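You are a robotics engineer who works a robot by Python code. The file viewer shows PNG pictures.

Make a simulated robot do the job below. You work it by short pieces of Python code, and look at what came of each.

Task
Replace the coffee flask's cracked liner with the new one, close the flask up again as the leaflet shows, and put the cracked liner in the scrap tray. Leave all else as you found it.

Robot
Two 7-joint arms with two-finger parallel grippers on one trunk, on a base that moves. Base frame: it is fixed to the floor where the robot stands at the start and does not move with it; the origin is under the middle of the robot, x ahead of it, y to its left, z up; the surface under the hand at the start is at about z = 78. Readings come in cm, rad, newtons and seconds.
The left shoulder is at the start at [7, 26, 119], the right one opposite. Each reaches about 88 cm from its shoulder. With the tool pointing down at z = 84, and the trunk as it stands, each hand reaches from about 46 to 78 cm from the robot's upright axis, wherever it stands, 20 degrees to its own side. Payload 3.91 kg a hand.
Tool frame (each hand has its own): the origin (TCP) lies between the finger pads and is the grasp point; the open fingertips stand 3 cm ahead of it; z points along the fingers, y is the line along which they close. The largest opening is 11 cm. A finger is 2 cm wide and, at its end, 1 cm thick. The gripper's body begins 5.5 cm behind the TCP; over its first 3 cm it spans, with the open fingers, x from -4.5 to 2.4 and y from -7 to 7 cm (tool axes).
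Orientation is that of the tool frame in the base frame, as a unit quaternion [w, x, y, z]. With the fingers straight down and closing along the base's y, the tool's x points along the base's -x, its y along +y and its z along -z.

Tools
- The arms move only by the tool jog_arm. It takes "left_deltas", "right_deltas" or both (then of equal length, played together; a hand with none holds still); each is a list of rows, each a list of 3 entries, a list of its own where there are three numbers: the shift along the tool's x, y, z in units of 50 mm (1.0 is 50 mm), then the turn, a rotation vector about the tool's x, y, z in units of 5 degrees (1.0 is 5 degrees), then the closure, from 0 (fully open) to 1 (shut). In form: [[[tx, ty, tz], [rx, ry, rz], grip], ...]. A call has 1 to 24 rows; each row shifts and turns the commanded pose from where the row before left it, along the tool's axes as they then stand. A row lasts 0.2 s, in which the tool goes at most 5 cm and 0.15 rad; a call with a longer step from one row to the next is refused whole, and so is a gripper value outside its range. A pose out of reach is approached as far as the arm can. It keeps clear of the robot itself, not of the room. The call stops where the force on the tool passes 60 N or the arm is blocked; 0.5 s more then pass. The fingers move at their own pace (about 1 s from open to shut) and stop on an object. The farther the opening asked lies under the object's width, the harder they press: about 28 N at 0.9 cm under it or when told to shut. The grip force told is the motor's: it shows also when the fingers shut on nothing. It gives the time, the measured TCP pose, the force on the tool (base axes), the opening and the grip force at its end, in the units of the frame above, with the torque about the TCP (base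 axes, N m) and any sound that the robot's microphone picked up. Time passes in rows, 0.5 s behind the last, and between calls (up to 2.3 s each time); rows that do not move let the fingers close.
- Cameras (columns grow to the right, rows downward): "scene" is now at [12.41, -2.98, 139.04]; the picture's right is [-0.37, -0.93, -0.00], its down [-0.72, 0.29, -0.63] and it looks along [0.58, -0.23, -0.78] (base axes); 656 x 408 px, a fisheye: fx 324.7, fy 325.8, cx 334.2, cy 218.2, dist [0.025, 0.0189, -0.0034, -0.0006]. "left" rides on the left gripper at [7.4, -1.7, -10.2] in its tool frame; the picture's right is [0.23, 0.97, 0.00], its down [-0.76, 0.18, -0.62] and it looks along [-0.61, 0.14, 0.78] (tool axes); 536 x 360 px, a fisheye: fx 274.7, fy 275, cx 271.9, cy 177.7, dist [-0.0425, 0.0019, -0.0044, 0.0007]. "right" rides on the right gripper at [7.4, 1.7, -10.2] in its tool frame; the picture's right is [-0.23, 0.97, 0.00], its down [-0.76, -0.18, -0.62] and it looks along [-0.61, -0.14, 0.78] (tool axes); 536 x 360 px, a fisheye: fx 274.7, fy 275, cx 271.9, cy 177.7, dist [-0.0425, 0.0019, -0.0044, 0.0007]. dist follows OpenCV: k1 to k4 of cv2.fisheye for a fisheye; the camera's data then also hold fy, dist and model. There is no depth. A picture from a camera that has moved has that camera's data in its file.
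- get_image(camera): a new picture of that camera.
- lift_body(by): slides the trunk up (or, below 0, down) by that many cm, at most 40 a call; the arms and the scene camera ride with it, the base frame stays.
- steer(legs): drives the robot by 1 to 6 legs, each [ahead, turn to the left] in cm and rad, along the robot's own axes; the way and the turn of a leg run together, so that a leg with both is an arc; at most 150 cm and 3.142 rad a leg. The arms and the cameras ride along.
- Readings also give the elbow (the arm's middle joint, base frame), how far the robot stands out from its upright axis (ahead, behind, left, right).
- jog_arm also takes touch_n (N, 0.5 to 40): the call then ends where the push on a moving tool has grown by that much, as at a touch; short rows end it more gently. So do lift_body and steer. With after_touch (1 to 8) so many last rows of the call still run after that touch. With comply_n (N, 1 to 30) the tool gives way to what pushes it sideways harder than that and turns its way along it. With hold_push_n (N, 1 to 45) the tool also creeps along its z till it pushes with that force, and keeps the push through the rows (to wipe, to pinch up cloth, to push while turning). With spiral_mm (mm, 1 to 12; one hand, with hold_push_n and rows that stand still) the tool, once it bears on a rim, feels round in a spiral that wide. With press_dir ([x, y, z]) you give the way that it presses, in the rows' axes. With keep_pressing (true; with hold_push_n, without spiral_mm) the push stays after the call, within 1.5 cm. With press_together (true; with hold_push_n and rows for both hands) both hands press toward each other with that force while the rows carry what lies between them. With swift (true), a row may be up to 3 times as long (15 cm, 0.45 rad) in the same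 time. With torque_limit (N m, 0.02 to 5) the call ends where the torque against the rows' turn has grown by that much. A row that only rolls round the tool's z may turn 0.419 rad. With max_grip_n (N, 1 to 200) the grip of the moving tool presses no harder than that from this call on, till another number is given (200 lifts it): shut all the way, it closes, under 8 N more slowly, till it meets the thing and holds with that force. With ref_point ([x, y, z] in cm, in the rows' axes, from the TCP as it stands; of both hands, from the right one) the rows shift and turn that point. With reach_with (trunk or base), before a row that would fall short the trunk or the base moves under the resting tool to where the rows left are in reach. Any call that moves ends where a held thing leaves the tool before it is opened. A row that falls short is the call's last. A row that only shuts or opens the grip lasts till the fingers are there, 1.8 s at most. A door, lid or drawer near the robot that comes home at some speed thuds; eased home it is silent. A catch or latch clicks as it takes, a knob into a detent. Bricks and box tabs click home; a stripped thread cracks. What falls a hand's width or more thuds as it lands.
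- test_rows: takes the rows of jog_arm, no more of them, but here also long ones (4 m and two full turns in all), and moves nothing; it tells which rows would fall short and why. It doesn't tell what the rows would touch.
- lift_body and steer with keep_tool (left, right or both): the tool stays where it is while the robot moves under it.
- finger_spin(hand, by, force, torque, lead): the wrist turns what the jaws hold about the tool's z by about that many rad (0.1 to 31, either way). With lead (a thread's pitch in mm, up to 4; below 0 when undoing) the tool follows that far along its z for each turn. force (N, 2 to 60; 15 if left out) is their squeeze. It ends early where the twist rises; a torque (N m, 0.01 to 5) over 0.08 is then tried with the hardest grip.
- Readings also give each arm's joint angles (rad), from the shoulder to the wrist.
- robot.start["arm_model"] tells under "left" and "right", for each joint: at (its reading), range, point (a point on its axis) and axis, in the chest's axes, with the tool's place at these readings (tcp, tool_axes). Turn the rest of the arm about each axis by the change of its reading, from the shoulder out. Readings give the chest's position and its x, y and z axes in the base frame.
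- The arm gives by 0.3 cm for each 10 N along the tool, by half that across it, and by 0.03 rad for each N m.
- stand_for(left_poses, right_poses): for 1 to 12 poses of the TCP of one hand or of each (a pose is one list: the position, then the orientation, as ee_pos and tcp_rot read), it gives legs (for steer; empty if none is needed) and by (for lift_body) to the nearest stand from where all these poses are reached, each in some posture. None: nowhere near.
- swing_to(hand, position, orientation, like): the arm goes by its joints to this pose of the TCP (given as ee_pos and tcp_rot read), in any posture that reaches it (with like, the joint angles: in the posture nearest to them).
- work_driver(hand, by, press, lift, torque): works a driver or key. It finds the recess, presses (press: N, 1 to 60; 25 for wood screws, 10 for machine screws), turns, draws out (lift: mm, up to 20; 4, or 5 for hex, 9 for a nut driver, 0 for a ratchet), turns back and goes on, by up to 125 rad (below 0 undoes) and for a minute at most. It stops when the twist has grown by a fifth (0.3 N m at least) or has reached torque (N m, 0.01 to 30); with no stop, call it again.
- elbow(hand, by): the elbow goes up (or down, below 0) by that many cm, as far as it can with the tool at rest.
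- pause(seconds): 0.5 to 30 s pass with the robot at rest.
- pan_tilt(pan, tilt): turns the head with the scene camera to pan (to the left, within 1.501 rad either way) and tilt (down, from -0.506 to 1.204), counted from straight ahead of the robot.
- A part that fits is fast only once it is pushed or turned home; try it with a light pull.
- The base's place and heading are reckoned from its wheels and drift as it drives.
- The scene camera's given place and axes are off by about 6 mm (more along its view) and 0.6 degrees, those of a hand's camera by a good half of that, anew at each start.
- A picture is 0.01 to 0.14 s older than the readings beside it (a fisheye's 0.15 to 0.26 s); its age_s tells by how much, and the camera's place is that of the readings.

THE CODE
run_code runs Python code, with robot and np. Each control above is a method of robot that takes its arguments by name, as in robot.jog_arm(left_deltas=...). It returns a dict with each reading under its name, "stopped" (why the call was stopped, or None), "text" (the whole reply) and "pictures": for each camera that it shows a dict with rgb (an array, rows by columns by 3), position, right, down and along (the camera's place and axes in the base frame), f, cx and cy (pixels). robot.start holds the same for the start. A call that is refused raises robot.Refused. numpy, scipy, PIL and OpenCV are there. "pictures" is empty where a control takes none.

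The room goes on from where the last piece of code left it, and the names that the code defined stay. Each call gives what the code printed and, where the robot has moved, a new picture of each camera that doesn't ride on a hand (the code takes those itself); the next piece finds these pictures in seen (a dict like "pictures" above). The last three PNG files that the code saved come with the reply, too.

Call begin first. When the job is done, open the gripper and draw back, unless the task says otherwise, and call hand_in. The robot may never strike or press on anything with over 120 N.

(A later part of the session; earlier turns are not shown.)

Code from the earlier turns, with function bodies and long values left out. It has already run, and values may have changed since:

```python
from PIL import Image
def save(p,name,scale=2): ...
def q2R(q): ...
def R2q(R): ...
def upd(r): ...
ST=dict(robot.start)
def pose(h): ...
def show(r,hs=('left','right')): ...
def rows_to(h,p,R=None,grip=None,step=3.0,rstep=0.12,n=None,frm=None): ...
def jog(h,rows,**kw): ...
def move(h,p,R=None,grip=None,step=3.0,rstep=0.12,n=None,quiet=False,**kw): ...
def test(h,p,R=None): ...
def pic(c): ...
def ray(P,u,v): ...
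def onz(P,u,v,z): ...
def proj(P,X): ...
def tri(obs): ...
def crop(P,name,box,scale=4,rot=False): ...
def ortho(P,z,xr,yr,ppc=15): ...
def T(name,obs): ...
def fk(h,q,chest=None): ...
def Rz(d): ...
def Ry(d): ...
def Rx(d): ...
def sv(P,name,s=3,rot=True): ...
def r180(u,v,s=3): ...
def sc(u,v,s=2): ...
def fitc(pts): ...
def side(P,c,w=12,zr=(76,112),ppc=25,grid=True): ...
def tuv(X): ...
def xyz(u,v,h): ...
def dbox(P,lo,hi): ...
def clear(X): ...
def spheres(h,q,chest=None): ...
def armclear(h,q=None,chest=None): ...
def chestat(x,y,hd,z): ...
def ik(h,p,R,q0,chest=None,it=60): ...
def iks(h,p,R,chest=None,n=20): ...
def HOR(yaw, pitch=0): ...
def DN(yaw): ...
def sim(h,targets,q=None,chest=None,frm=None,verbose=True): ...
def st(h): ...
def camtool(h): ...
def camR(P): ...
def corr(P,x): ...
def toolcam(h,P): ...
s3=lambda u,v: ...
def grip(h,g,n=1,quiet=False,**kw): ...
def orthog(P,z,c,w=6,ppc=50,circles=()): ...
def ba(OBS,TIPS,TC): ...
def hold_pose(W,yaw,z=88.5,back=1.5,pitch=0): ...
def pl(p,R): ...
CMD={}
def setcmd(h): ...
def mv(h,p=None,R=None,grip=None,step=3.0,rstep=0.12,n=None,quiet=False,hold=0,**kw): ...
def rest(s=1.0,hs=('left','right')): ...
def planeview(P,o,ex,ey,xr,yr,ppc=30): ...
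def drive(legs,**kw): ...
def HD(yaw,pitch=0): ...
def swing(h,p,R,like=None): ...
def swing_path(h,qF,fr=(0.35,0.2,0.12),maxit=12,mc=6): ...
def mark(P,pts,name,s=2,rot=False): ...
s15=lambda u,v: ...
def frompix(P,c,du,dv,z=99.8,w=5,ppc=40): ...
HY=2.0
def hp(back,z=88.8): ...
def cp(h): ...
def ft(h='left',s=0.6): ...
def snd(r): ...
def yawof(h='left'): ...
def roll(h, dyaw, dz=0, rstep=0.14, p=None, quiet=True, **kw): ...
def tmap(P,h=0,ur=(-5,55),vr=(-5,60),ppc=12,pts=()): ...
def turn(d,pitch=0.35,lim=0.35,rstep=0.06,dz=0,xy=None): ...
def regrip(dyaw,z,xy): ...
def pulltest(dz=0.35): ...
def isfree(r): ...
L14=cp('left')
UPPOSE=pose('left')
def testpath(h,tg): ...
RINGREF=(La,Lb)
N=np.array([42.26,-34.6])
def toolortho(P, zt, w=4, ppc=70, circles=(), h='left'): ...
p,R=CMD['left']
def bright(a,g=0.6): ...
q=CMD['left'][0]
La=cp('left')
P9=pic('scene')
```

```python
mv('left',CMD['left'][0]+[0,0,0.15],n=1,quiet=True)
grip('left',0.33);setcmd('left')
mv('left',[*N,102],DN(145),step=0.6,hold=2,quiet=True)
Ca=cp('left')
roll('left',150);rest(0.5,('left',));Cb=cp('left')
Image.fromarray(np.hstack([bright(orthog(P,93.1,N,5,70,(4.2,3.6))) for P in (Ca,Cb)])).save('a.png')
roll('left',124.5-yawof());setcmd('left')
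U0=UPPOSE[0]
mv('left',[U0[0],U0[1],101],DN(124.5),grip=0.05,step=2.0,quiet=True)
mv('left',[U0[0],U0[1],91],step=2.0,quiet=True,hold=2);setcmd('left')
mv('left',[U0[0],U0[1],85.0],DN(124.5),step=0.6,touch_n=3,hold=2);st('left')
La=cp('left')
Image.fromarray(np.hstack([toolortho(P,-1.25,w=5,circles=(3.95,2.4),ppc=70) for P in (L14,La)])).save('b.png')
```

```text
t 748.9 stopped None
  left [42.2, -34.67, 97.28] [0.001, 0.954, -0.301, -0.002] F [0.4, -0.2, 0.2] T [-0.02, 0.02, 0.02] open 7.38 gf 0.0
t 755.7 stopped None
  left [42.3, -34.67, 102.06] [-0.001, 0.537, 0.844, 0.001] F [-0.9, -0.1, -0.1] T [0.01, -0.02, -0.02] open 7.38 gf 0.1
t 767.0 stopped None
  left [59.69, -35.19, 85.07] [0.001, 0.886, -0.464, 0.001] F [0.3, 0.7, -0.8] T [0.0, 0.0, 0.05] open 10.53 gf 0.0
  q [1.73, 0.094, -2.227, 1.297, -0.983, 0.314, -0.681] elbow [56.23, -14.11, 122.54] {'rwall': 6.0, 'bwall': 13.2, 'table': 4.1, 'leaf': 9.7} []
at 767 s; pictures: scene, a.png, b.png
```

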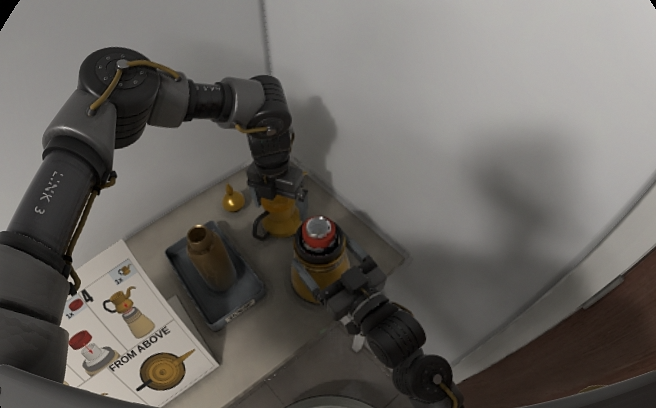

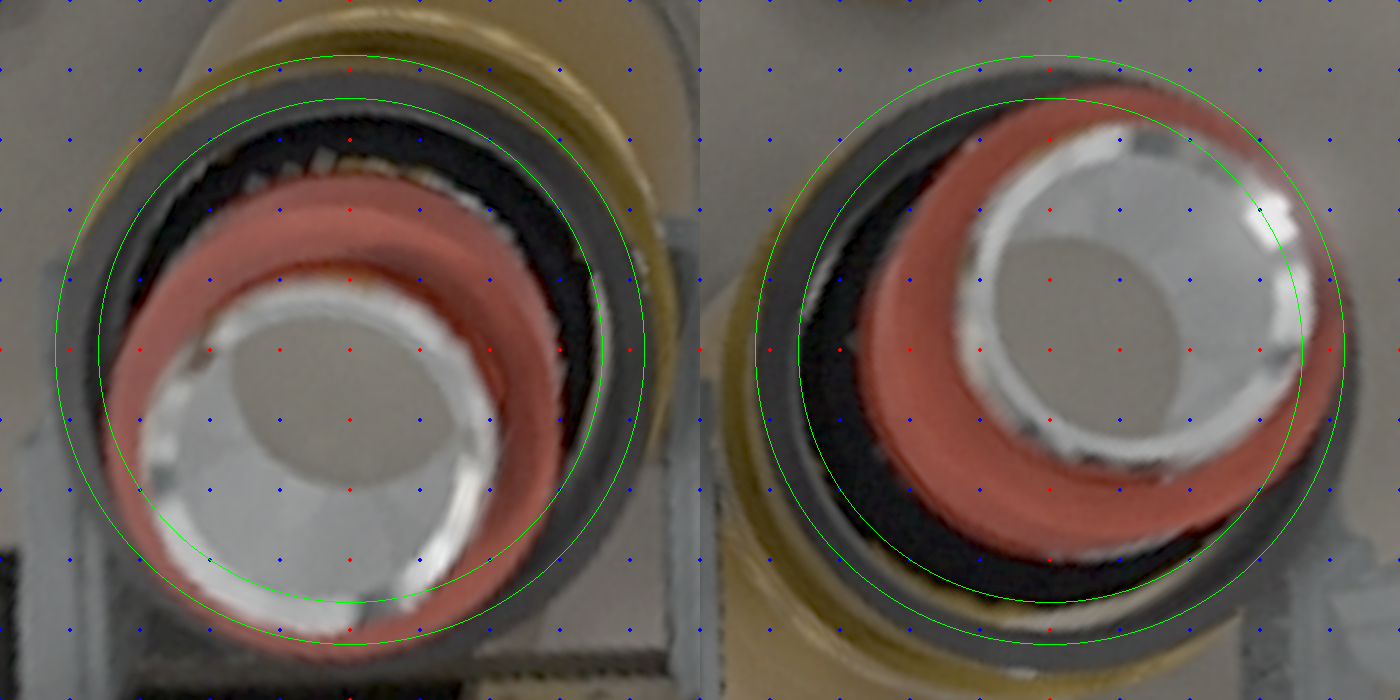

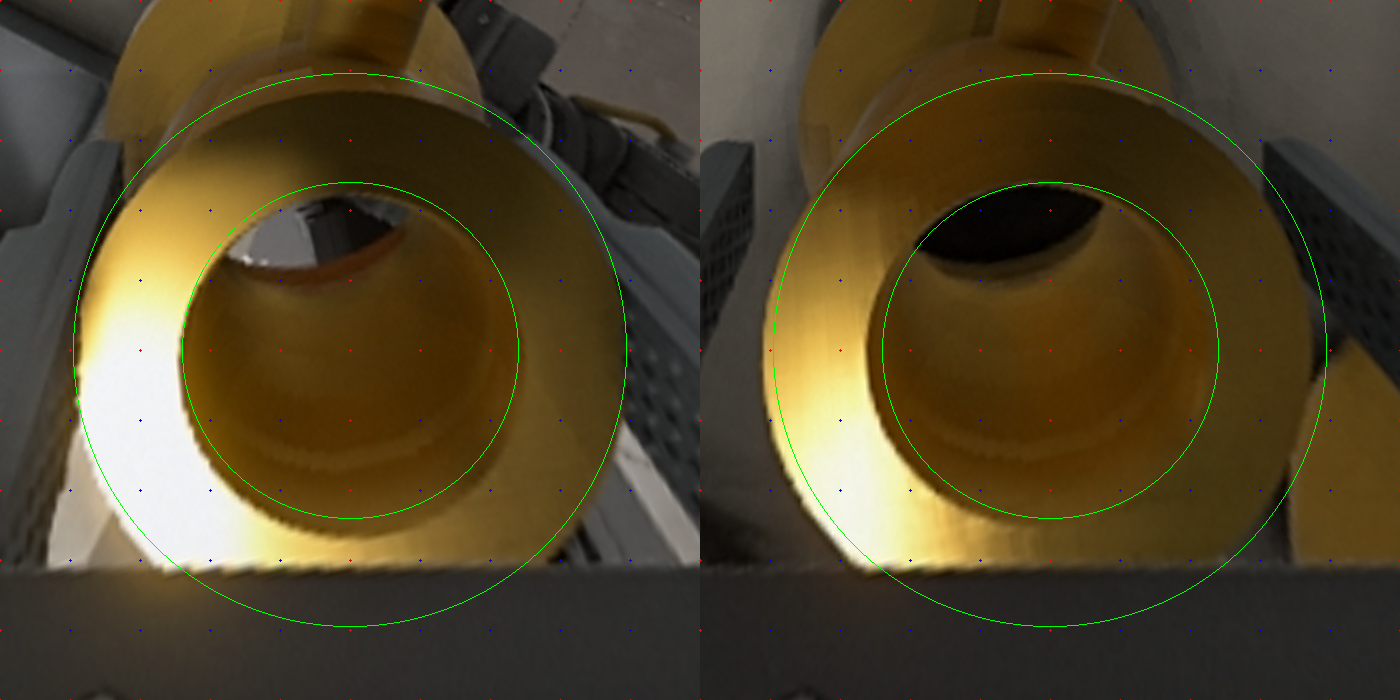

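```python
setcmd('left');p,R=CMD['left']
mv('left',p+R.apply([0.1,-0.18,0.07]),DN(124.5),n=2,hold=2,quiet=True)
grip('left',1.0,max_grip_n=5);grip('left',1.0,max_grip_n=200);ft()
UPG=pose('left')
setcmd('left');p=CMD['left'][0]
mv('left',p+[0,0,2],step=0.4,quiet=True);ft()
mv('left',[p[0],p[1],109],step=1.5,quiet=True)
mv('left',[42.3,-34.6,109],DN(124.5),step=1.3,hold=3,quiet=True);r=rest(1.0)
print(r['chest position'],r['chest axes'])
La=cp('left');P9=pic('scene')
Image.fromarray(np.hstack([toolortho(P,-1.25,w=5,circles=(3.95,2.4),ppc=70) for P in (L14,La)])).save('b.png')
Image.fromarray(np.hstack([bright(orthog(P,93.1,N,6,55,(4.2,3.6))) for P in (L14,La)])).save('a.png')
crop(P9,'c.png',(260,130,400,330),5)
```

```text
t 770.8 stopped None
  left [60.07, -35.12, 84.96] [-0.001, 0.884, -0.468, 0.002] F [0.0, 1.2, 1.2] T [0.04, -0.01, 0.0] open 7.64 gf 5.6
t 771.6 stopped None
  left [60.07, -35.12, 84.96] [-0.001, 0.884, -0.468, 0.002] F [0.3, -0.2, -0.2] T [0.12, -0.04, 0.01] open 7.61 gf 26.7
p [ 60.06 -35.13  84.96] yaw 124.2 F [-0.2, -0.3, -0.7] T [-0.06, 0.03, 0.02] op 7.57 | R F [-2.3, 0.0, 1.0] T [0.18, 0.17, 0.05] []
p [ 59.94 -35.24  86.91] yaw 124.2 F [-0.4, -1.0, -2.2] T [0.01, 0.0, 0.01] op 7.57 | R F [-2.9, 0.0, 1.1] T [-0.05, 0.19, -0.2] []
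t 782.2 stopped None
  left [42.36, -34.65, 109.08] [0.002, 0.885, -0.465, -0.001] F [0.0, 1.0, -2.5] T [0.01, -0.01, 0.02] open 7.57 gf 27.4
  right [39.83, -34.77, 89.04] [0.708, -0.011, 0.706, 0.01] F [-2.2, -0.3, 2.0] T [0.16, 0.22, 0.31] open 9.2 gf 27.7
[3.93, -10.53, 118.57] [[0.8194, -0.5732, -0.0001], [0.5732, 0.8194, 0.0002], [-0.0001, -0.0002, 1.0]]
at 782 s; pictures: scene, b.png, a.png, c.png
```

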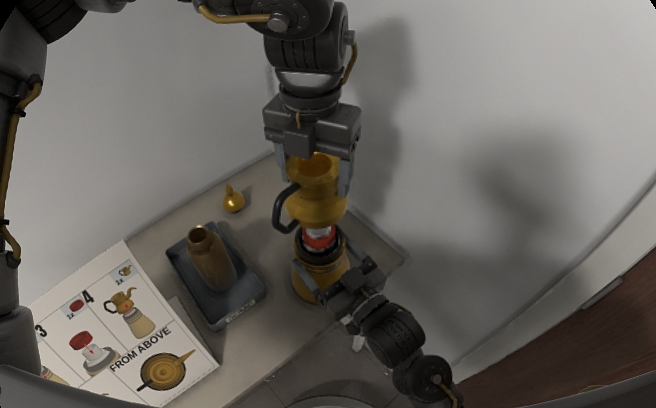

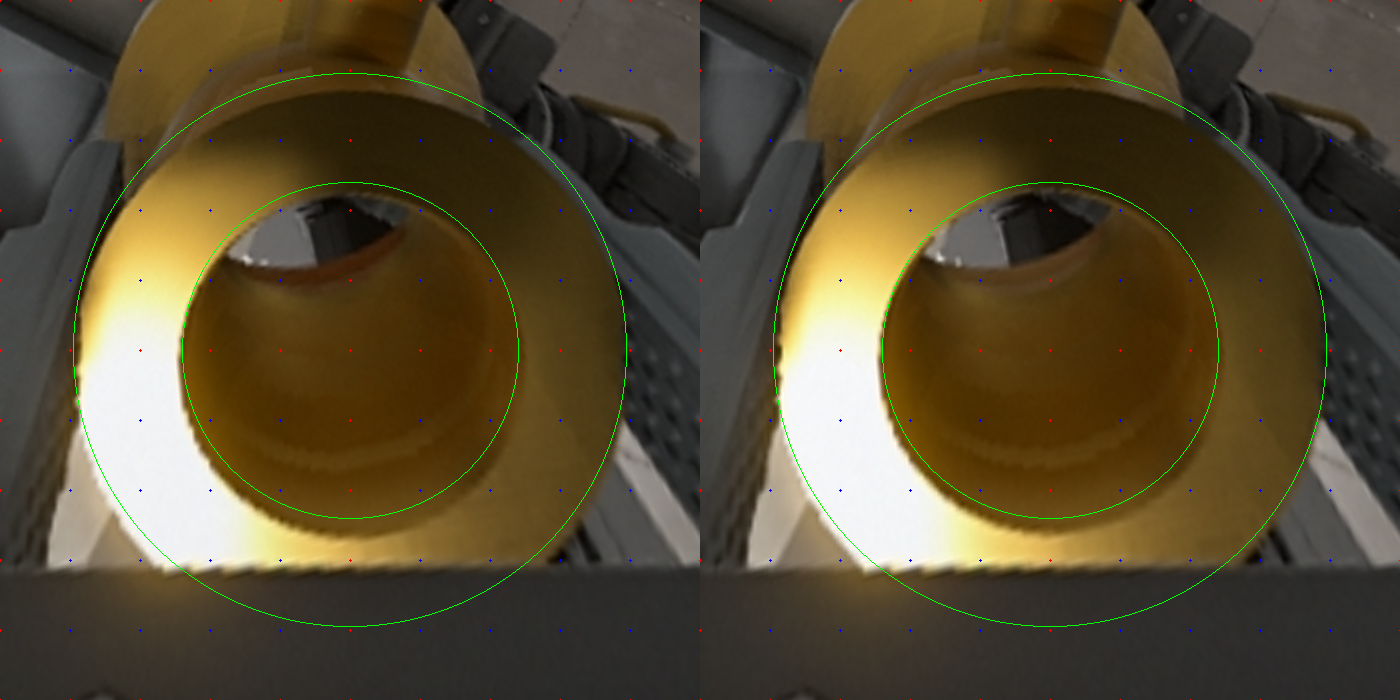

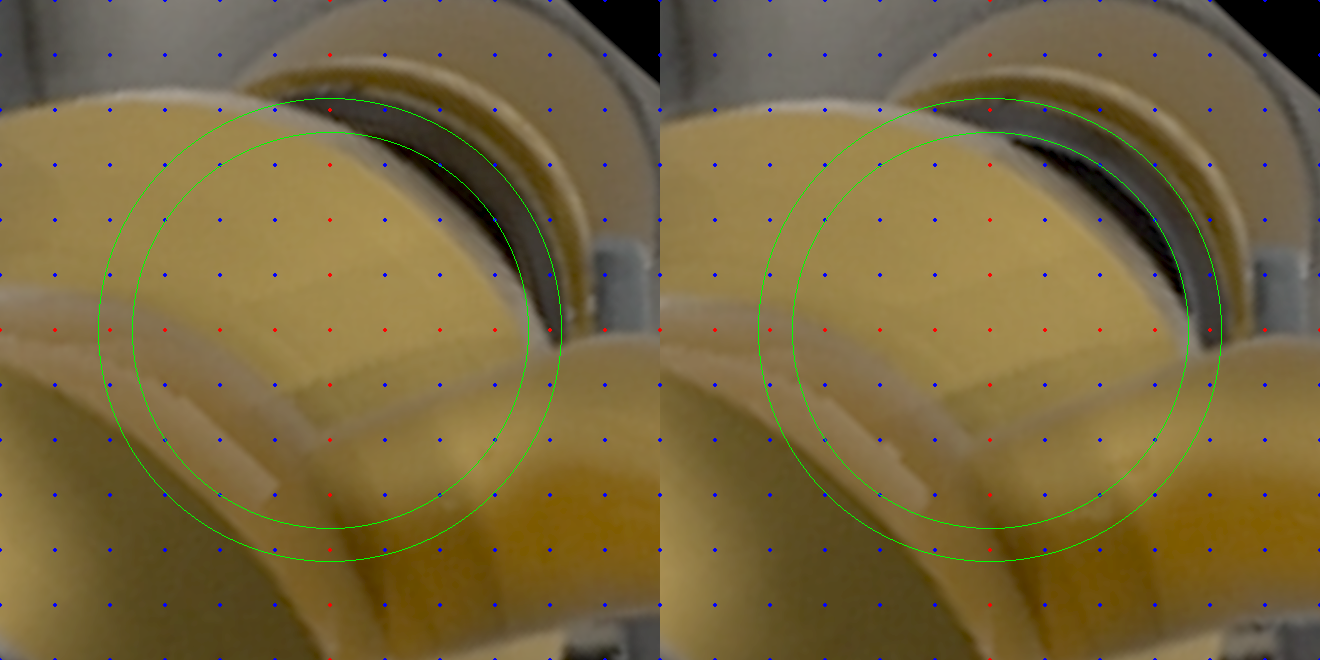

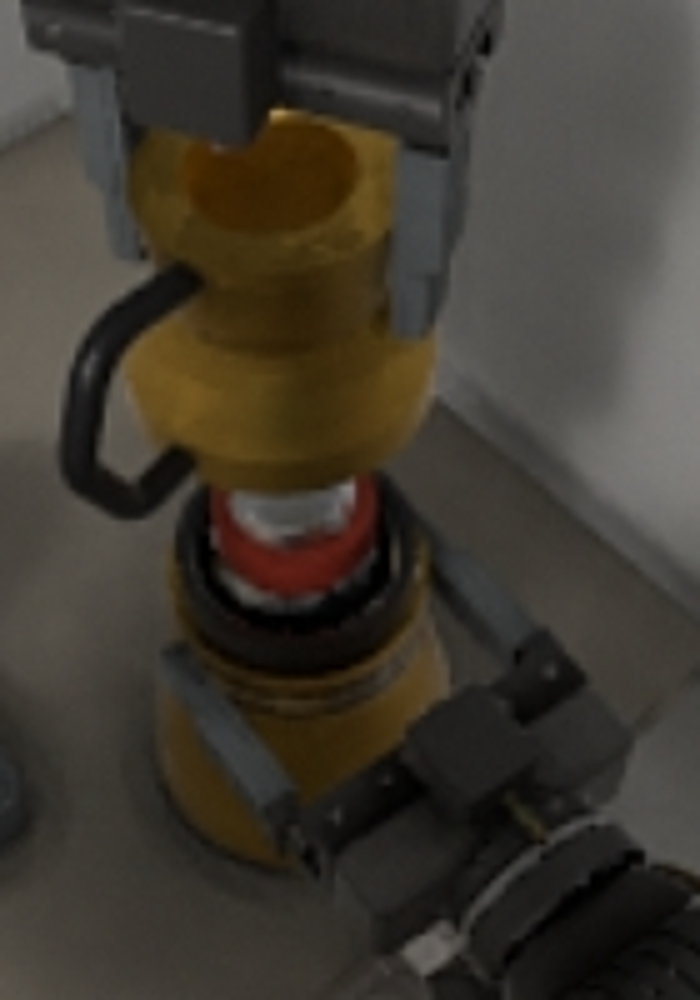

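```python
setcmd('left');p,R=CMD['left']
mv('left',p+R.apply([-2,-8.5,0]),step=1.3,hold=3,quiet=True)
Ca=cp('left');Ra_=cp('right')
grip('right',0.0);rest(0.6,('right',))
Cb=cp('left');Rb_=cp('right')
C0=np.array([42.1,-34.7])
Image.fromarray(np.hstack([bright(orthog(P,93.1,C0,6,60,(4.25,3.65))) for P in (Ca,Cb)])).save('a.png')
sv(Rb_,'b.png',2)
```

```text
t 784.9 stopped None
  right [39.89, -34.71, 88.93] [0.707, -0.012, 0.707, 0.011] F [-0.4, -0.1, -0.3] T [-0.04, 0.0, 0.03] open 11.0 gf 0.0
t 785.5 stopped None
  right [39.87, -34.73, 88.96] [0.708, -0.01, 0.706, 0.009] F [0.3, 0.5, 0.5] T [-0.01, 0.02, 0.0] open 11.0 gf 0.1
at 786 s; pictures: scene, a.png, b.png
```

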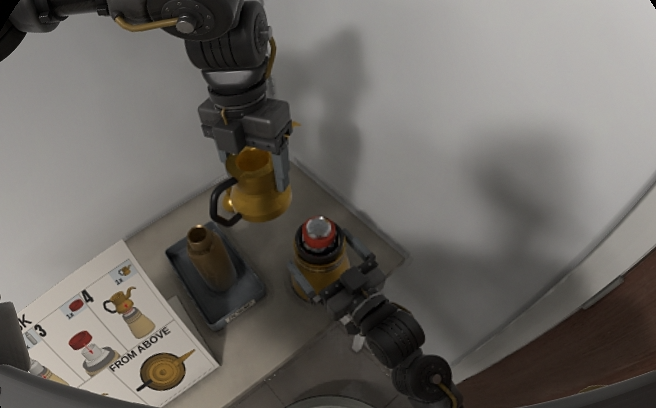

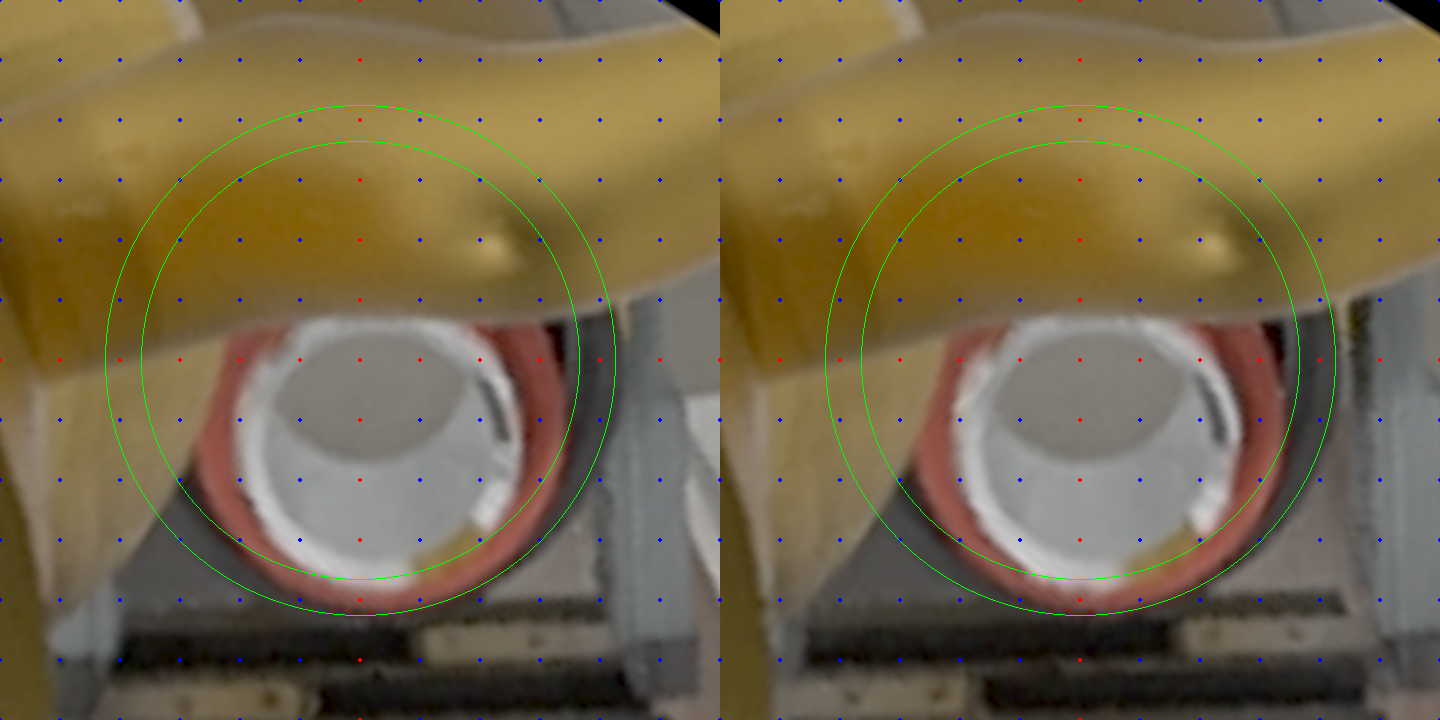

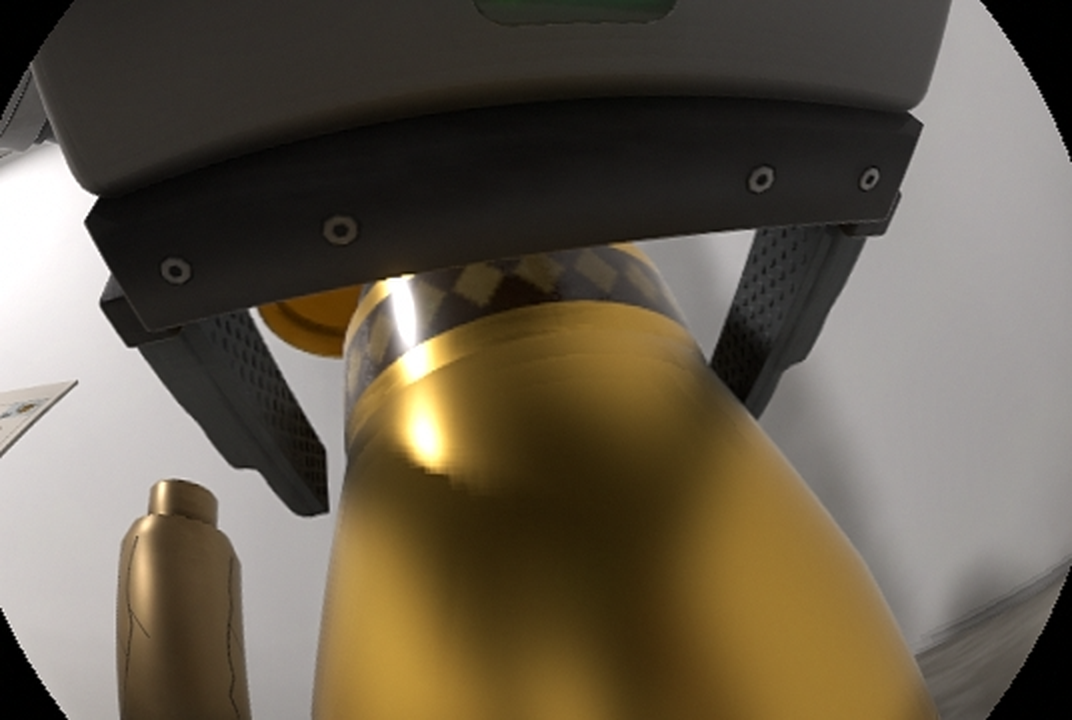

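```python
setcmd('right');W=np.array([42.1,-34.75])
mv('right',hp(2.15,88.65),HD(HY),step=0.15,touch_n=4,hold=2,quiet=True)
grip('right',1.0,max_grip_n=6,quiet=True);grip('right',1.0,max_grip_n=200)
R=DN(124.5)
mv('left',np.r_[W,109]+R.apply([0,9.0,0]),R,step=1.3,hold=3);st('left')
Ca=cp('left')
Image.fromarray(np.hstack([bright(orthog(Ca,93.1,C0,6,60,(4.25,3.65))),bright(orthog(Ca,96.3,C0,6,60,(2.08,)))])).save('a.png')
```

```text
t 789.0 stopped None
  right [40.03, -34.76, 88.61] [0.707, -0.014, 0.707, 0.014] F [0.1, 1.0, 1.6] T [-0.11, 0.12, -0.22] open 9.33 gf 27.6
t 792.5 stopped None
  left [34.71, -39.74, 108.98] [0.003, 0.886, -0.464, -0.001] F [0.5, 0.3, -2.6] T [0.0, 0.01, -0.01] open 7.57 gf 26.5
  q [2.206, -0.136, -1.782, 1.696, -1.173, 0.585, -0.042] elbow [44.84, -17.07, 139.76] {'rwall': 4.1, 'bwall': 26.9, 'table': 28.0, 'leaf': 20.6} []
at 793 s; pictures: scene, a.png
```

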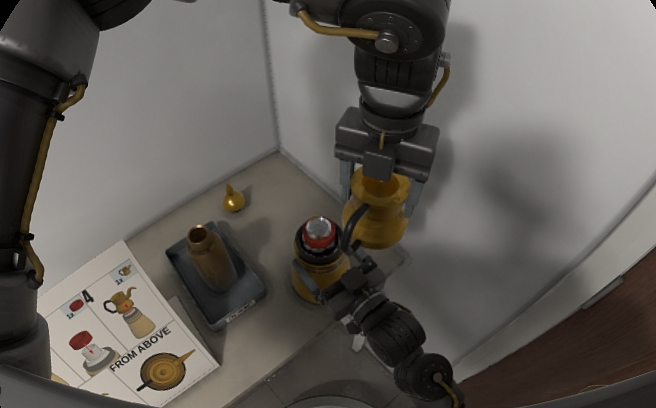

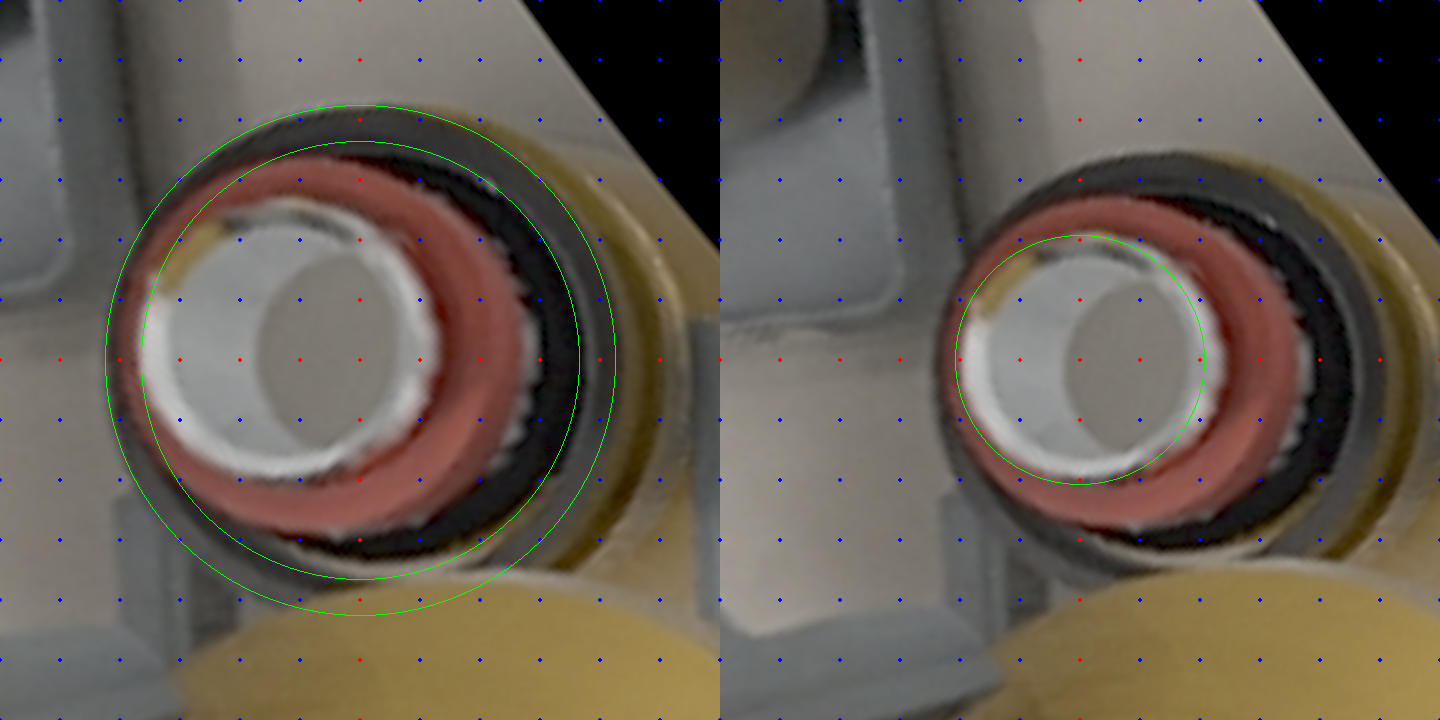

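```python
W=np.array([42.17,-34.73])
mv('left',[*W,108],DN(124.5),step=1.0,hold=2,quiet=True);setcmd('left')
mv('left',[*W,104],DN(124.5),step=0.5,hold=2);setcmd('left')
r=mv('left',[*W,101],DN(124.5),step=0.2,touch_n=3);ft()
if not r['stopped']:
    r=mv('left',[*W,99.3],step=0.1,touch_n=3.5);ft()
P9=pic('scene');crop(P9,'b.png',(260,160,400,330),6)
```

```text
t 797.3 stopped None
  left [42.26, -34.78, 103.9] [0.002, 0.885, -0.465, -0.001] F [-0.2, 0.9, -1.9] T [0.0, 0.0, 0.0] open 7.57 gf 27.2
t 800.7 stopped None
  left [42.07, -34.7, 101.1] [0.002, 0.886, -0.464, 0.002] F [-0.3, 0.0, -1.9] T [-0.02, 0.01, 0.02] open 7.57 gf 27.0
p [ 42.07 -34.7  101.1 ] yaw 124.7 F [0.0, -0.4, -2.2] T [0.03, -0.02, -0.02] op 7.57 | R F [-1.6, -0.9, 1.1] T [-0.13, -0.16, -0.12] []
t 805.1 stopped stopped in row 16 (left hand): the force on the tool changed by as much as was asked; the commanded pose now lies on the row's line, as far along as the tool got
  left [42.18, -34.71, 99.66] [0.001, 0.885, -0.465, 0.003] F [-1.7, -1.2, -1.6] T [0.1, -0.03, 0.0] open 7.57 gf 26.9
p [ 42.18 -34.71  99.66] yaw 124.6 F [-0.9, -0.1, -2.1] T [0.05, -0.03, 0.04] op 7.57 | R F [0.5, -0.3, -0.5] T [-0.02, 0.06, -0.07] []
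at 806 s; pictures: scene, b.png
```

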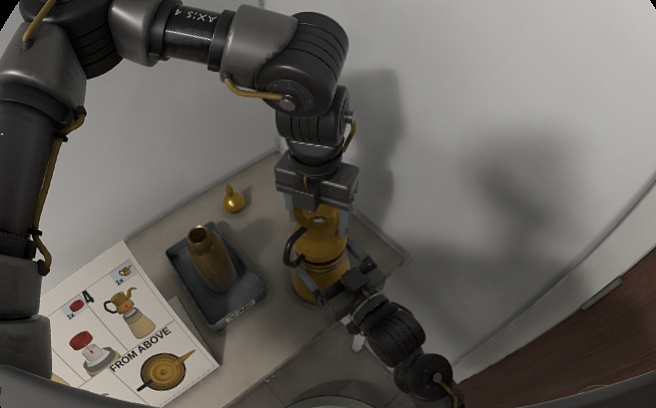

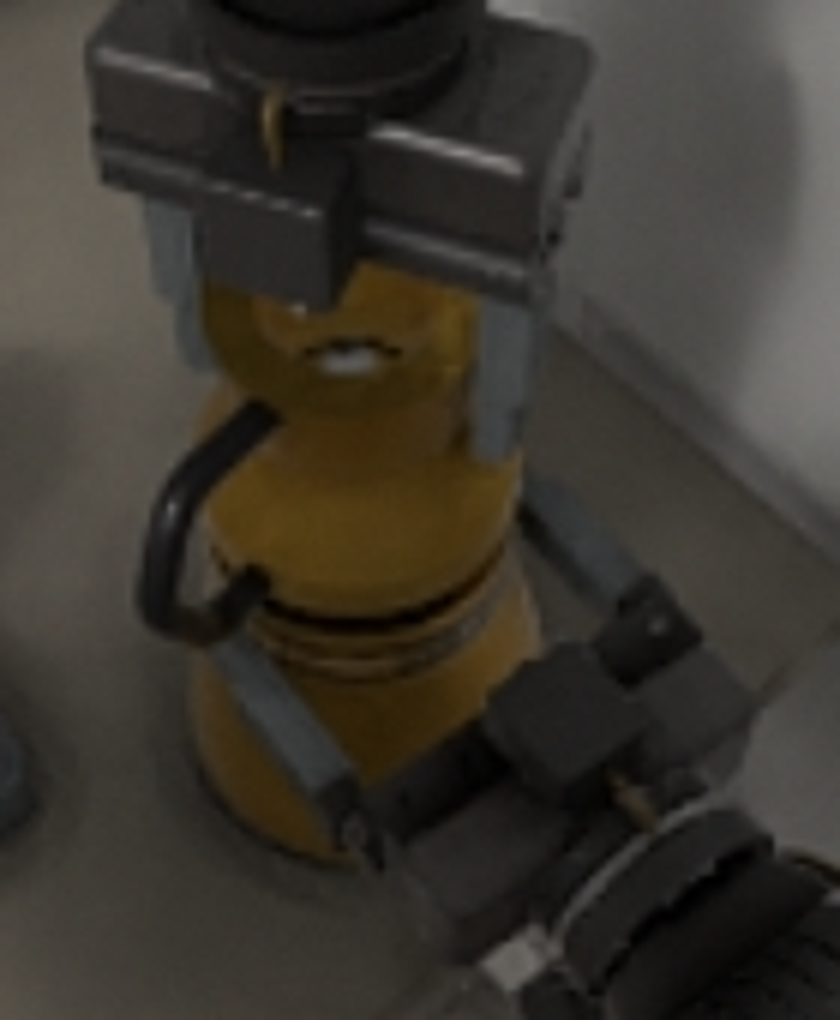

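```python
setcmd('left');UP={'handle':114.0}
roll('left',0,-0.2);ft()
def cw(d,pitch=0.4,rstep=0.06,**kw):
    y0=yawof();r=roll('left',-d,-pitch*d/360,rstep=rstep,**kw)
    dd=(yawof()-y0+d+180)%360-180-d
    UP['handle']+=dd;print('ang %.0f'%UP['handle'],end=' ');r2=ft();return r2,r
for d in (10,15,20,30,39):
    r2,r=cw(d)
    if abs(r2['left_torque'][2])>0.3 or r['stopped']:break
print('pull');roll('left',0,0.45);ft();roll('left',0,-0.35);ft()
P9=pic('scene');crop(P9,'b.png',(260,160,400,330),6)
```

```text
p [ 42.17 -34.7   99.66] yaw 124.7 F [-1.6, -2.0, 1.8] T [0.12, -0.01, -0.01] op 7.57 | R F [-0.1, 1.2, 0.3] T [-0.09, -0.07, 0.03] []
ang 104 p [ 42.15 -34.7   99.65] yaw 114.6 F [-3.1, -2.4, 1.6] T [0.04, 0.0, 0.05] op 7.57 | R F [0.4, 1.0, 0.6] T [-0.02, -0.05, -0.04] []
ang 89 p [ 42.14 -34.71  99.63] yaw 99.8 F [-2.5, -1.9, 1.1] T [0.07, 0.05, 0.06] op 7.57 | R F [0.9, 0.7, 0.9] T [-0.09, -0.05, -0.02] []
ang 69 p [ 41.98 -34.76  99.65] yaw 79.5 F [-2.3, -2.7, -0.8] T [0.0, -0.05, 0.04] op 7.57 | R F [1.1, 2.6, -0.4] T [-0.09, -0.03, -0.06] []
ang 39 p [ 41.93 -34.75  99.61] yaw 49.3 F [-2.7, -2.6, -0.2] T [-0.02, -0.01, 0.08] op 7.57 | R F [0.8, 2.2, 0.5] T [-0.09, -0.03, 0.0] []
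ang -0 p [ 42.09 -34.74  99.53] yaw 10.7 F [-4.4, -1.1, -0.5] T [-0.23, -0.06, 0.04] op 7.57 | R F [1.5, 0.5, 1.8] T [0.04, 0.08, -0.07] []
pull
p [ 42.19 -34.63  99.67] yaw 10.7 F [-2.1, 0.0, -11.9] T [-0.05, 0.04, 0.03] op 7.57 | R F [2.1, 0.7, 4.8] T [0.03, 0.06, -0.04] []
p [ 42.06 -34.75  99.66] yaw 10.8 F [-1.8, 0.8, -4.7] T [-0.07, -0.1, 0.01] op 7.57 | R F [1.8, -0.1, 2.0] T [-0.02, -0.1, -0.04] []
at 821 s; pictures: scene, b.png
```

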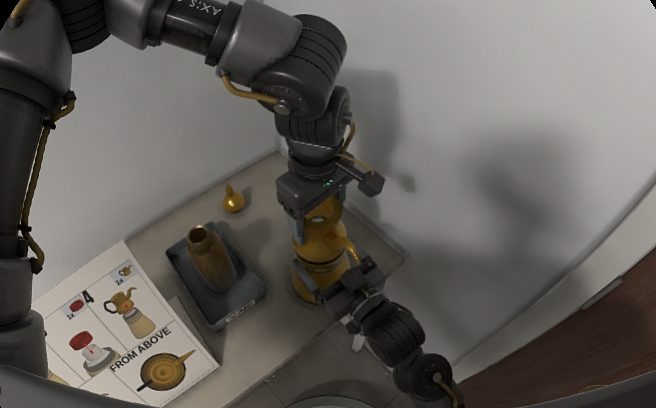

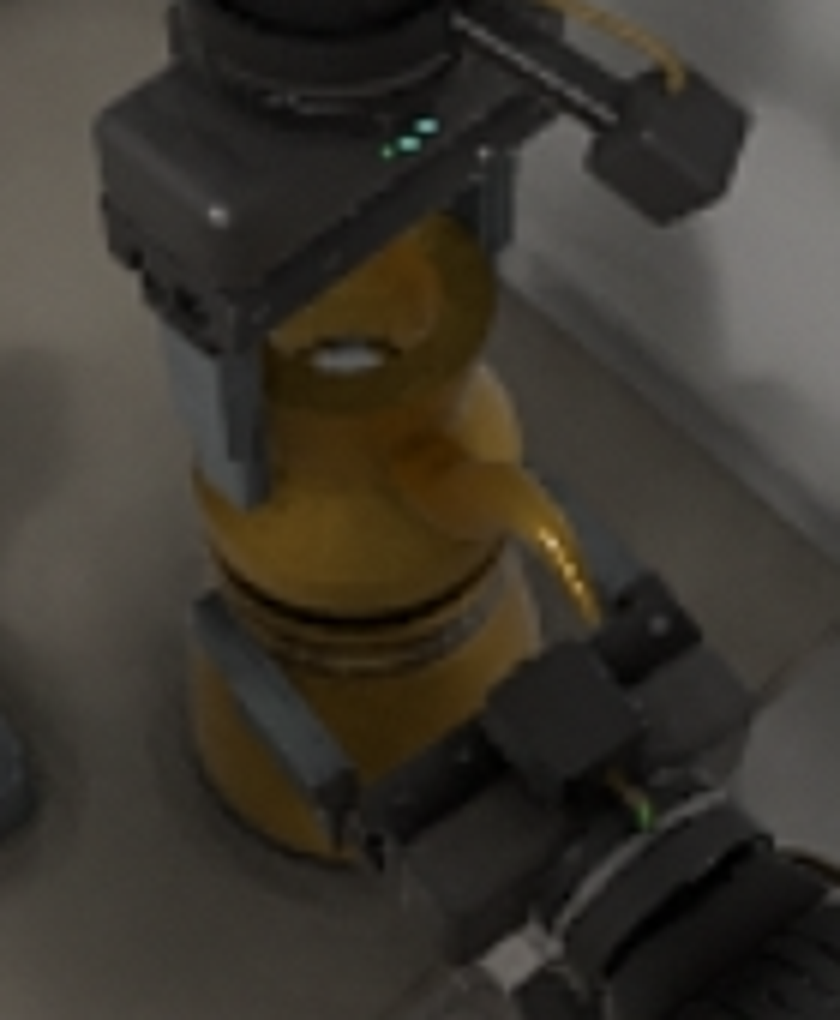

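```python
W=np.array([42.08,-34.77])
roll('left',0,-0.1)
def stroke_cw(parts=(60,60,60),lim=0.25):
    z=99.66+0.4*(UP['handle']-114)/360-0.05
    if not regrip(180,z,W): return False
    setcmd('left');p=CMD['left'][0]
    mv('left',[*W,p[2]-0.05],n=1,quiet=True)
    for d in parts:
        r2,r=cw(d,rstep=0.07)
        if abs(r2['left_torque'][2])>lim or r['stopped']: return False
    return True
ok=stroke_cw((90,60,30))
if ok: ok=stroke_cw((60,60,60))
print(ok,UP);print(ST['right_ee_pos'],ST['right_opening'])
P9=pic('scene');crop(P9,'b.png',(260,160,400,330),6)
```

```text
p [ 42.09 -34.74  99.56] yaw 190.6 F [-1.7, 2.1, 0.8] T [0.03, -0.01, -0.04] op 7.57 | R F [-0.8, -2.3, -0.2] T [0.01, -0.01, -0.05] []
ang -90 p [ 42.   -34.86  99.45] yaw 100.7 F [-1.1, -2.7, 0.7] T [0.0, -0.03, 0.06] op 7.57 | R F [-0.1, 0.8, 0.0] T [-0.06, 0.04, -0.04] []
ang -150 p [ 41.98 -34.76  99.35] yaw 40.6 F [-3.6, -2.7, 0.5] T [0.08, 0.17, 0.09] op 7.57 | R F [2.1, 1.2, 1.6] T [-0.06, 0.02, -0.02] []
ang -180 p [ 41.98 -34.76  99.31] yaw 10.6 F [-2.0, 1.3, 0.0] T [0.02, -0.03, 0.05] op 7.57 | R F [0.3, -1.5, 1.4] T [-0.02, 0.02, -0.06] []
p [ 42.02 -34.75  99.43] yaw 191.3 F [1.4, 1.2, 0.8] T [-0.13, 0.03, 0.0] op 7.63 | R F [-2.9, -1.5, 0.8] T [0.17, 0.05, 0.35] []
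ang -240 p [ 41.98 -34.89  99.27] yaw 131.1 F [-0.6, 2.3, -0.1] T [-0.06, 0.03, 0.01] op 7.63 | R F [-1.4, -1.2, 0.8] T [0.07, -0.04, -0.07] []
ang -300 p [ 41.97 -34.91  99.22] yaw 71.2 F [-2.6, 0.7, 0.8] T [-0.02, 0.0, 0.03] op 7.63 | R F [0.8, -0.5, 2.2] T [0.0, -0.06, -0.04] []
ang -360 p [ 41.9  -34.78  99.22] yaw 11.0 F [-2.7, 1.6, -0.4] T [-0.04, -0.02, 0.07] op 7.63 | R F [1.5, -1.3, 3.4] T [0.1, -0.02, -0.11] []
True {'handle': np.float64(-360.0000000000001)}
[40.04, -34.82, 88.83] 9.31
at 871 s; pictures: scene, b.png
```

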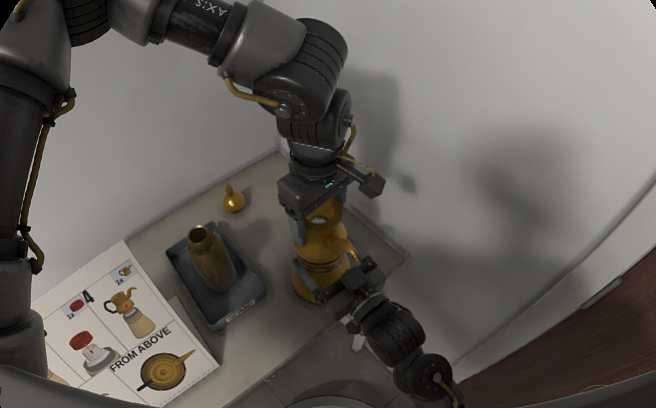

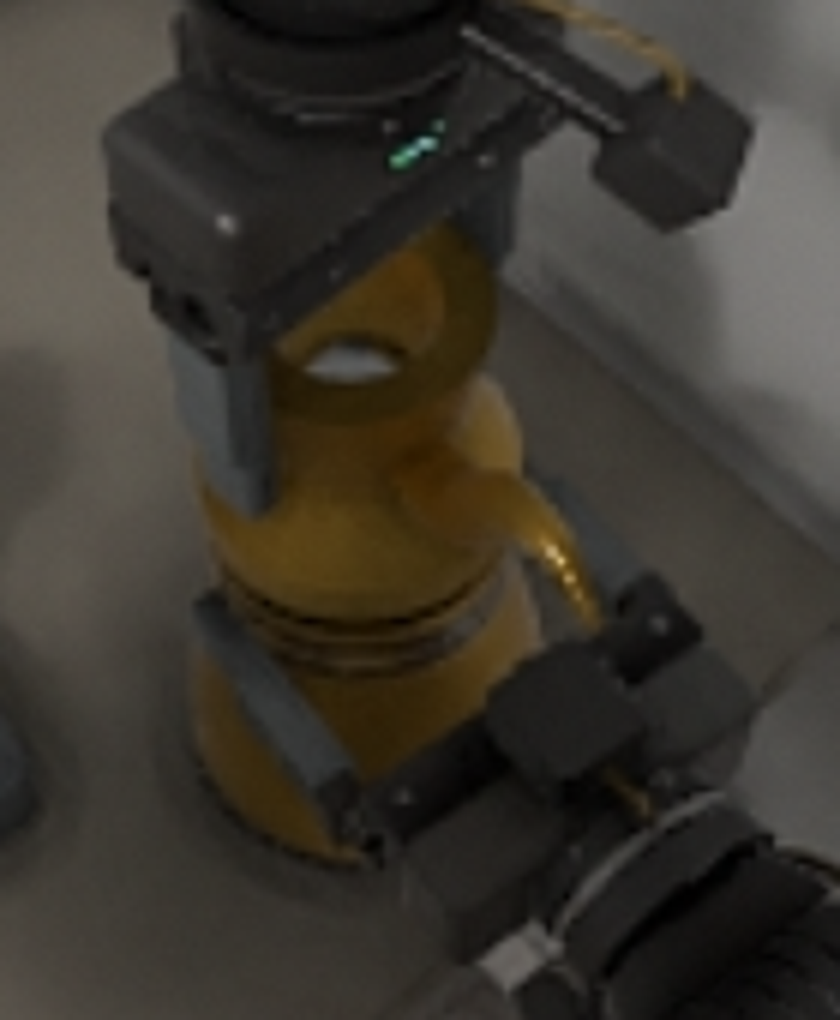

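```python
W=np.array([41.98,-34.8])
grip('right',0.0,quiet=True);setcmd('right')
mv('right',hp(2.25,88.55),HD(HY),step=0.15,touch_n=4,hold=2,quiet=True)
grip('right',1.0,max_grip_n=6,quiet=True);grip('right',1.0,max_grip_n=200)
ok=stroke_cw((90,60,30))
if ok: ok=stroke_cw((30,60,90))
print(ok,UP);print(ST['right_ee_pos'],ST['right_opening'])
P9=pic('scene');crop(P9,'b.png',(260,160,400,330),6)
```

```text
t 875.4 stopped None
  right [39.63, -34.78, 88.36] [0.707, -0.017, 0.706, 0.014] F [0.6, 0.6, -0.6] T [-0.05, 0.02, 0.06] open 9.45 gf 27.3
p [ 42.02 -34.76  98.99] yaw 191.3 F [-0.7, 0.4, -0.3] T [0.0, 0.04, 0.0] op 7.6 | R F [-1.7, 1.1, 0.2] T [-0.08, -0.05, 0.07] []
ang -450 p [ 41.96 -34.93  99.05] yaw 101.4 F [2.9, 2.2, -0.7] T [-0.02, -0.1, 0.02] op 7.6 | R F [-2.7, -0.3, 0.1] T [0.01, -0.05, -0.09] []
ang -510 p [ 42.04 -34.92  98.81] yaw 41.7 F [2.3, 0.1, -0.2] T [-0.02, 0.02, 0.01] op 7.6 | R F [-3.8, -0.9, -0.8] T [-0.09, -0.03, -0.1] []
ang -540 p [ 42.03 -34.97  98.79] yaw 11.5 F [0.9, 1.8, -1.3] T [0.08, 0.13, 0.06] op 7.6 | R F [-2.5, -0.1, 0.1] T [0.0, -0.01, -0.11] []
p [ 42.   -34.75  98.82] yaw 191.6 F [1.5, -1.9, 0.8] T [0.01, 0.01, -0.05] op 7.61 | R F [-3.3, 1.0, 0.1] T [-0.09, 0.05, 0.13] []
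ang -570 p [ 42.   -34.7   98.78] yaw 161.4 F [1.7, -1.6, 0.2] T [0.11, 0.06, 0.08] op 7.61 | R F [-2.2, 0.9, 0.0] T [-0.29, -0.01, -0.2] []
ang -630 p [ 42.02 -34.69  98.89] yaw 101.6 F [4.1, -0.4, 0.5] T [-0.07, -0.02, 0.05] op 7.61 | R F [-1.9, 0.3, 0.0] T [-0.04, 0.06, -0.04] []
ang -720 p [ 42.21 -34.73  98.64] yaw 11.4 F [3.1, -2.5, -0.7] T [-0.04, 0.06, 0.05] op 7.61 | R F [-3.6, 1.8, 0.5] T [-0.16, 0.01, -0.03] []
True {'handle': np.float64(-720.0000000000002)}
[39.64, -34.82, 88.38] 9.44
at 926 s; pictures: scene, b.png
```

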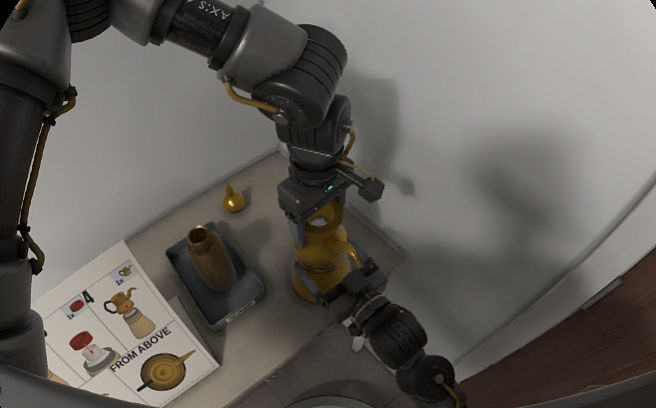

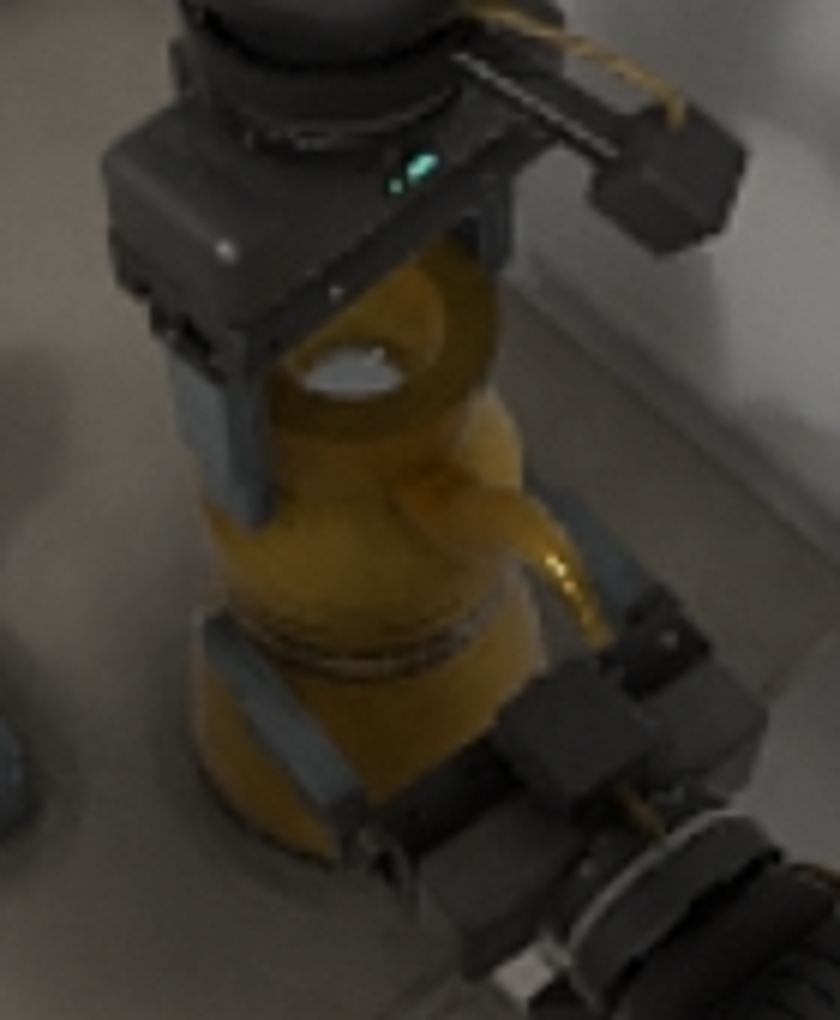

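```python
W=np.array([42.12,-34.77])
ok=stroke_cw((90,60,15,15))
if ok:
    Rr0=cp('right')
    ok=stroke_cw((15,15,8,6,6,5,5),lim=0.5)
print(ok,UP,UP['handle']%360);print(ST['right_ee_pos'],ST['right_opening'])
La=cp('left');Rr1=cp('right')
Image.fromarray(np.hstack([np.rot90(P['rgb'],2)[80:260,100:440] for P in (Rr0,Rr1)])).resize((1360,360),Image.LANCZOS).save('a.png');sv(La,'c.png',2,False)
P9=pic('scene');crop(P9,'b.png',(260,160,400,330),6)
```

```text
p [ 42.11 -34.92  98.62] yaw 191.4 F [1.0, -0.2, 0.5] T [0.04, 0.05, 0.02] op 7.59 | R F [-1.9, 0.2, -0.1] T [-0.16, -0.12, -0.13] []
ang -810 p [ 42.18 -34.82  98.6 ] yaw 101.4 F [-1.5, -5.0, -0.1] T [0.04, 0.04, 0.07] op 7.59 | R F [-0.6, 3.6, 0.5] T [-0.32, 0.06, 0.09] []
ang -870 p [ 42.15 -34.64  98.51] yaw 41.7 F [-1.4, -5.0, -0.4] T [0.1, 0.18, 0.08] op 7.59 | R F [0.4, 2.5, 0.7] T [-0.31, -0.03, 0.06] []
ang -885 p [ 42.14 -34.64  98.49] yaw 26.5 F [-2.7, -4.6, 0.2] T [0.13, 0.18, 0.04] op 7.59 | R F [0.0, 3.8, -0.1] T [-0.25, -0.04, 0.04] []
ang -900 p [ 42.15 -34.67  98.46] yaw 11.6 F [-1.3, -2.9, 0.0] T [0.04, -0.03, 0.02] op 7.59 | R F [-0.1, 3.2, 0.7] T [-0.21, -0.03, 0.03] []
p [ 42.15 -34.69  98.5 ] yaw 191.6 F [0.6, -3.4, 0.2] T [0.07, -0.02, -0.02] op 7.6 | R F [-2.2, 1.5, 0.0] T [-0.13, -0.04, 0.1] []
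ang -915 p [ 42.15 -34.73  98.48] yaw 176.9 F [1.4, -1.1, -0.3] T [-0.01, 0.04, 0.03] op 7.6 | R F [-2.3, 1.5, -0.4] T [-0.01, 0.08, 0.07] []
ang -930 p [ 42.14 -34.75  98.47] yaw 161.6 F [1.8, -3.2, 0.2] T [0.09, 0.03, 0.06] op 7.6 | R F [-1.7, 1.4, 0.4] T [-0.2, -0.14, -0.18] []
ang -938 p [ 42.12 -34.85  98.51] yaw 153.5 F [1.5, -1.8, -0.7] T [0.04, 0.03, 0.04] op 7.6 | R F [-2.0, 1.4, 0.6] T [-0.16, -0.03, -0.05] []
ang -944 p [ 42.11 -34.85  98.5 ] yaw 148.1 F [2.0, -3.2, 0.6] T [0.04, 0.0, 0.12] op 7.6 | R F [-2.2, 1.1, 0.5] T [-0.16, -0.01, -0.03] []
ang -950 p [ 42.1  -34.84  98.5 ] yaw 142.1 F [1.0, -4.1, 0.2] T [0.08, -0.02, 0.32] op 7.6 | R F [-2.2, 2.7, 1.1] T [-0.13, 0.06, -0.21] []
ang -955 p [ 42.08 -34.83  98.5 ] yaw 137.4 F [0.9, -3.4, -0.9] T [0.03, -0.06, 0.44] op 7.6 | R F [-1.8, 3.1, 0.9] T [-0.1, 0.02, -0.26] []
ang -960 p [ 42.07 -34.85  98.49] yaw 132.5 F [-0.4, -3.1, -0.1] T [0.07, 0.01, 0.51] op 7.6 | R F [-1.1, 3.2, 0.0] T [-0.07, -0.01, -0.32] []
False {'handle': np.float64(-960.0000000000002)} 119.99999999999977
[39.63, -34.86, 88.38] 9.45
at 976 s; pictures: scene, a.png, c.png, b.png
```

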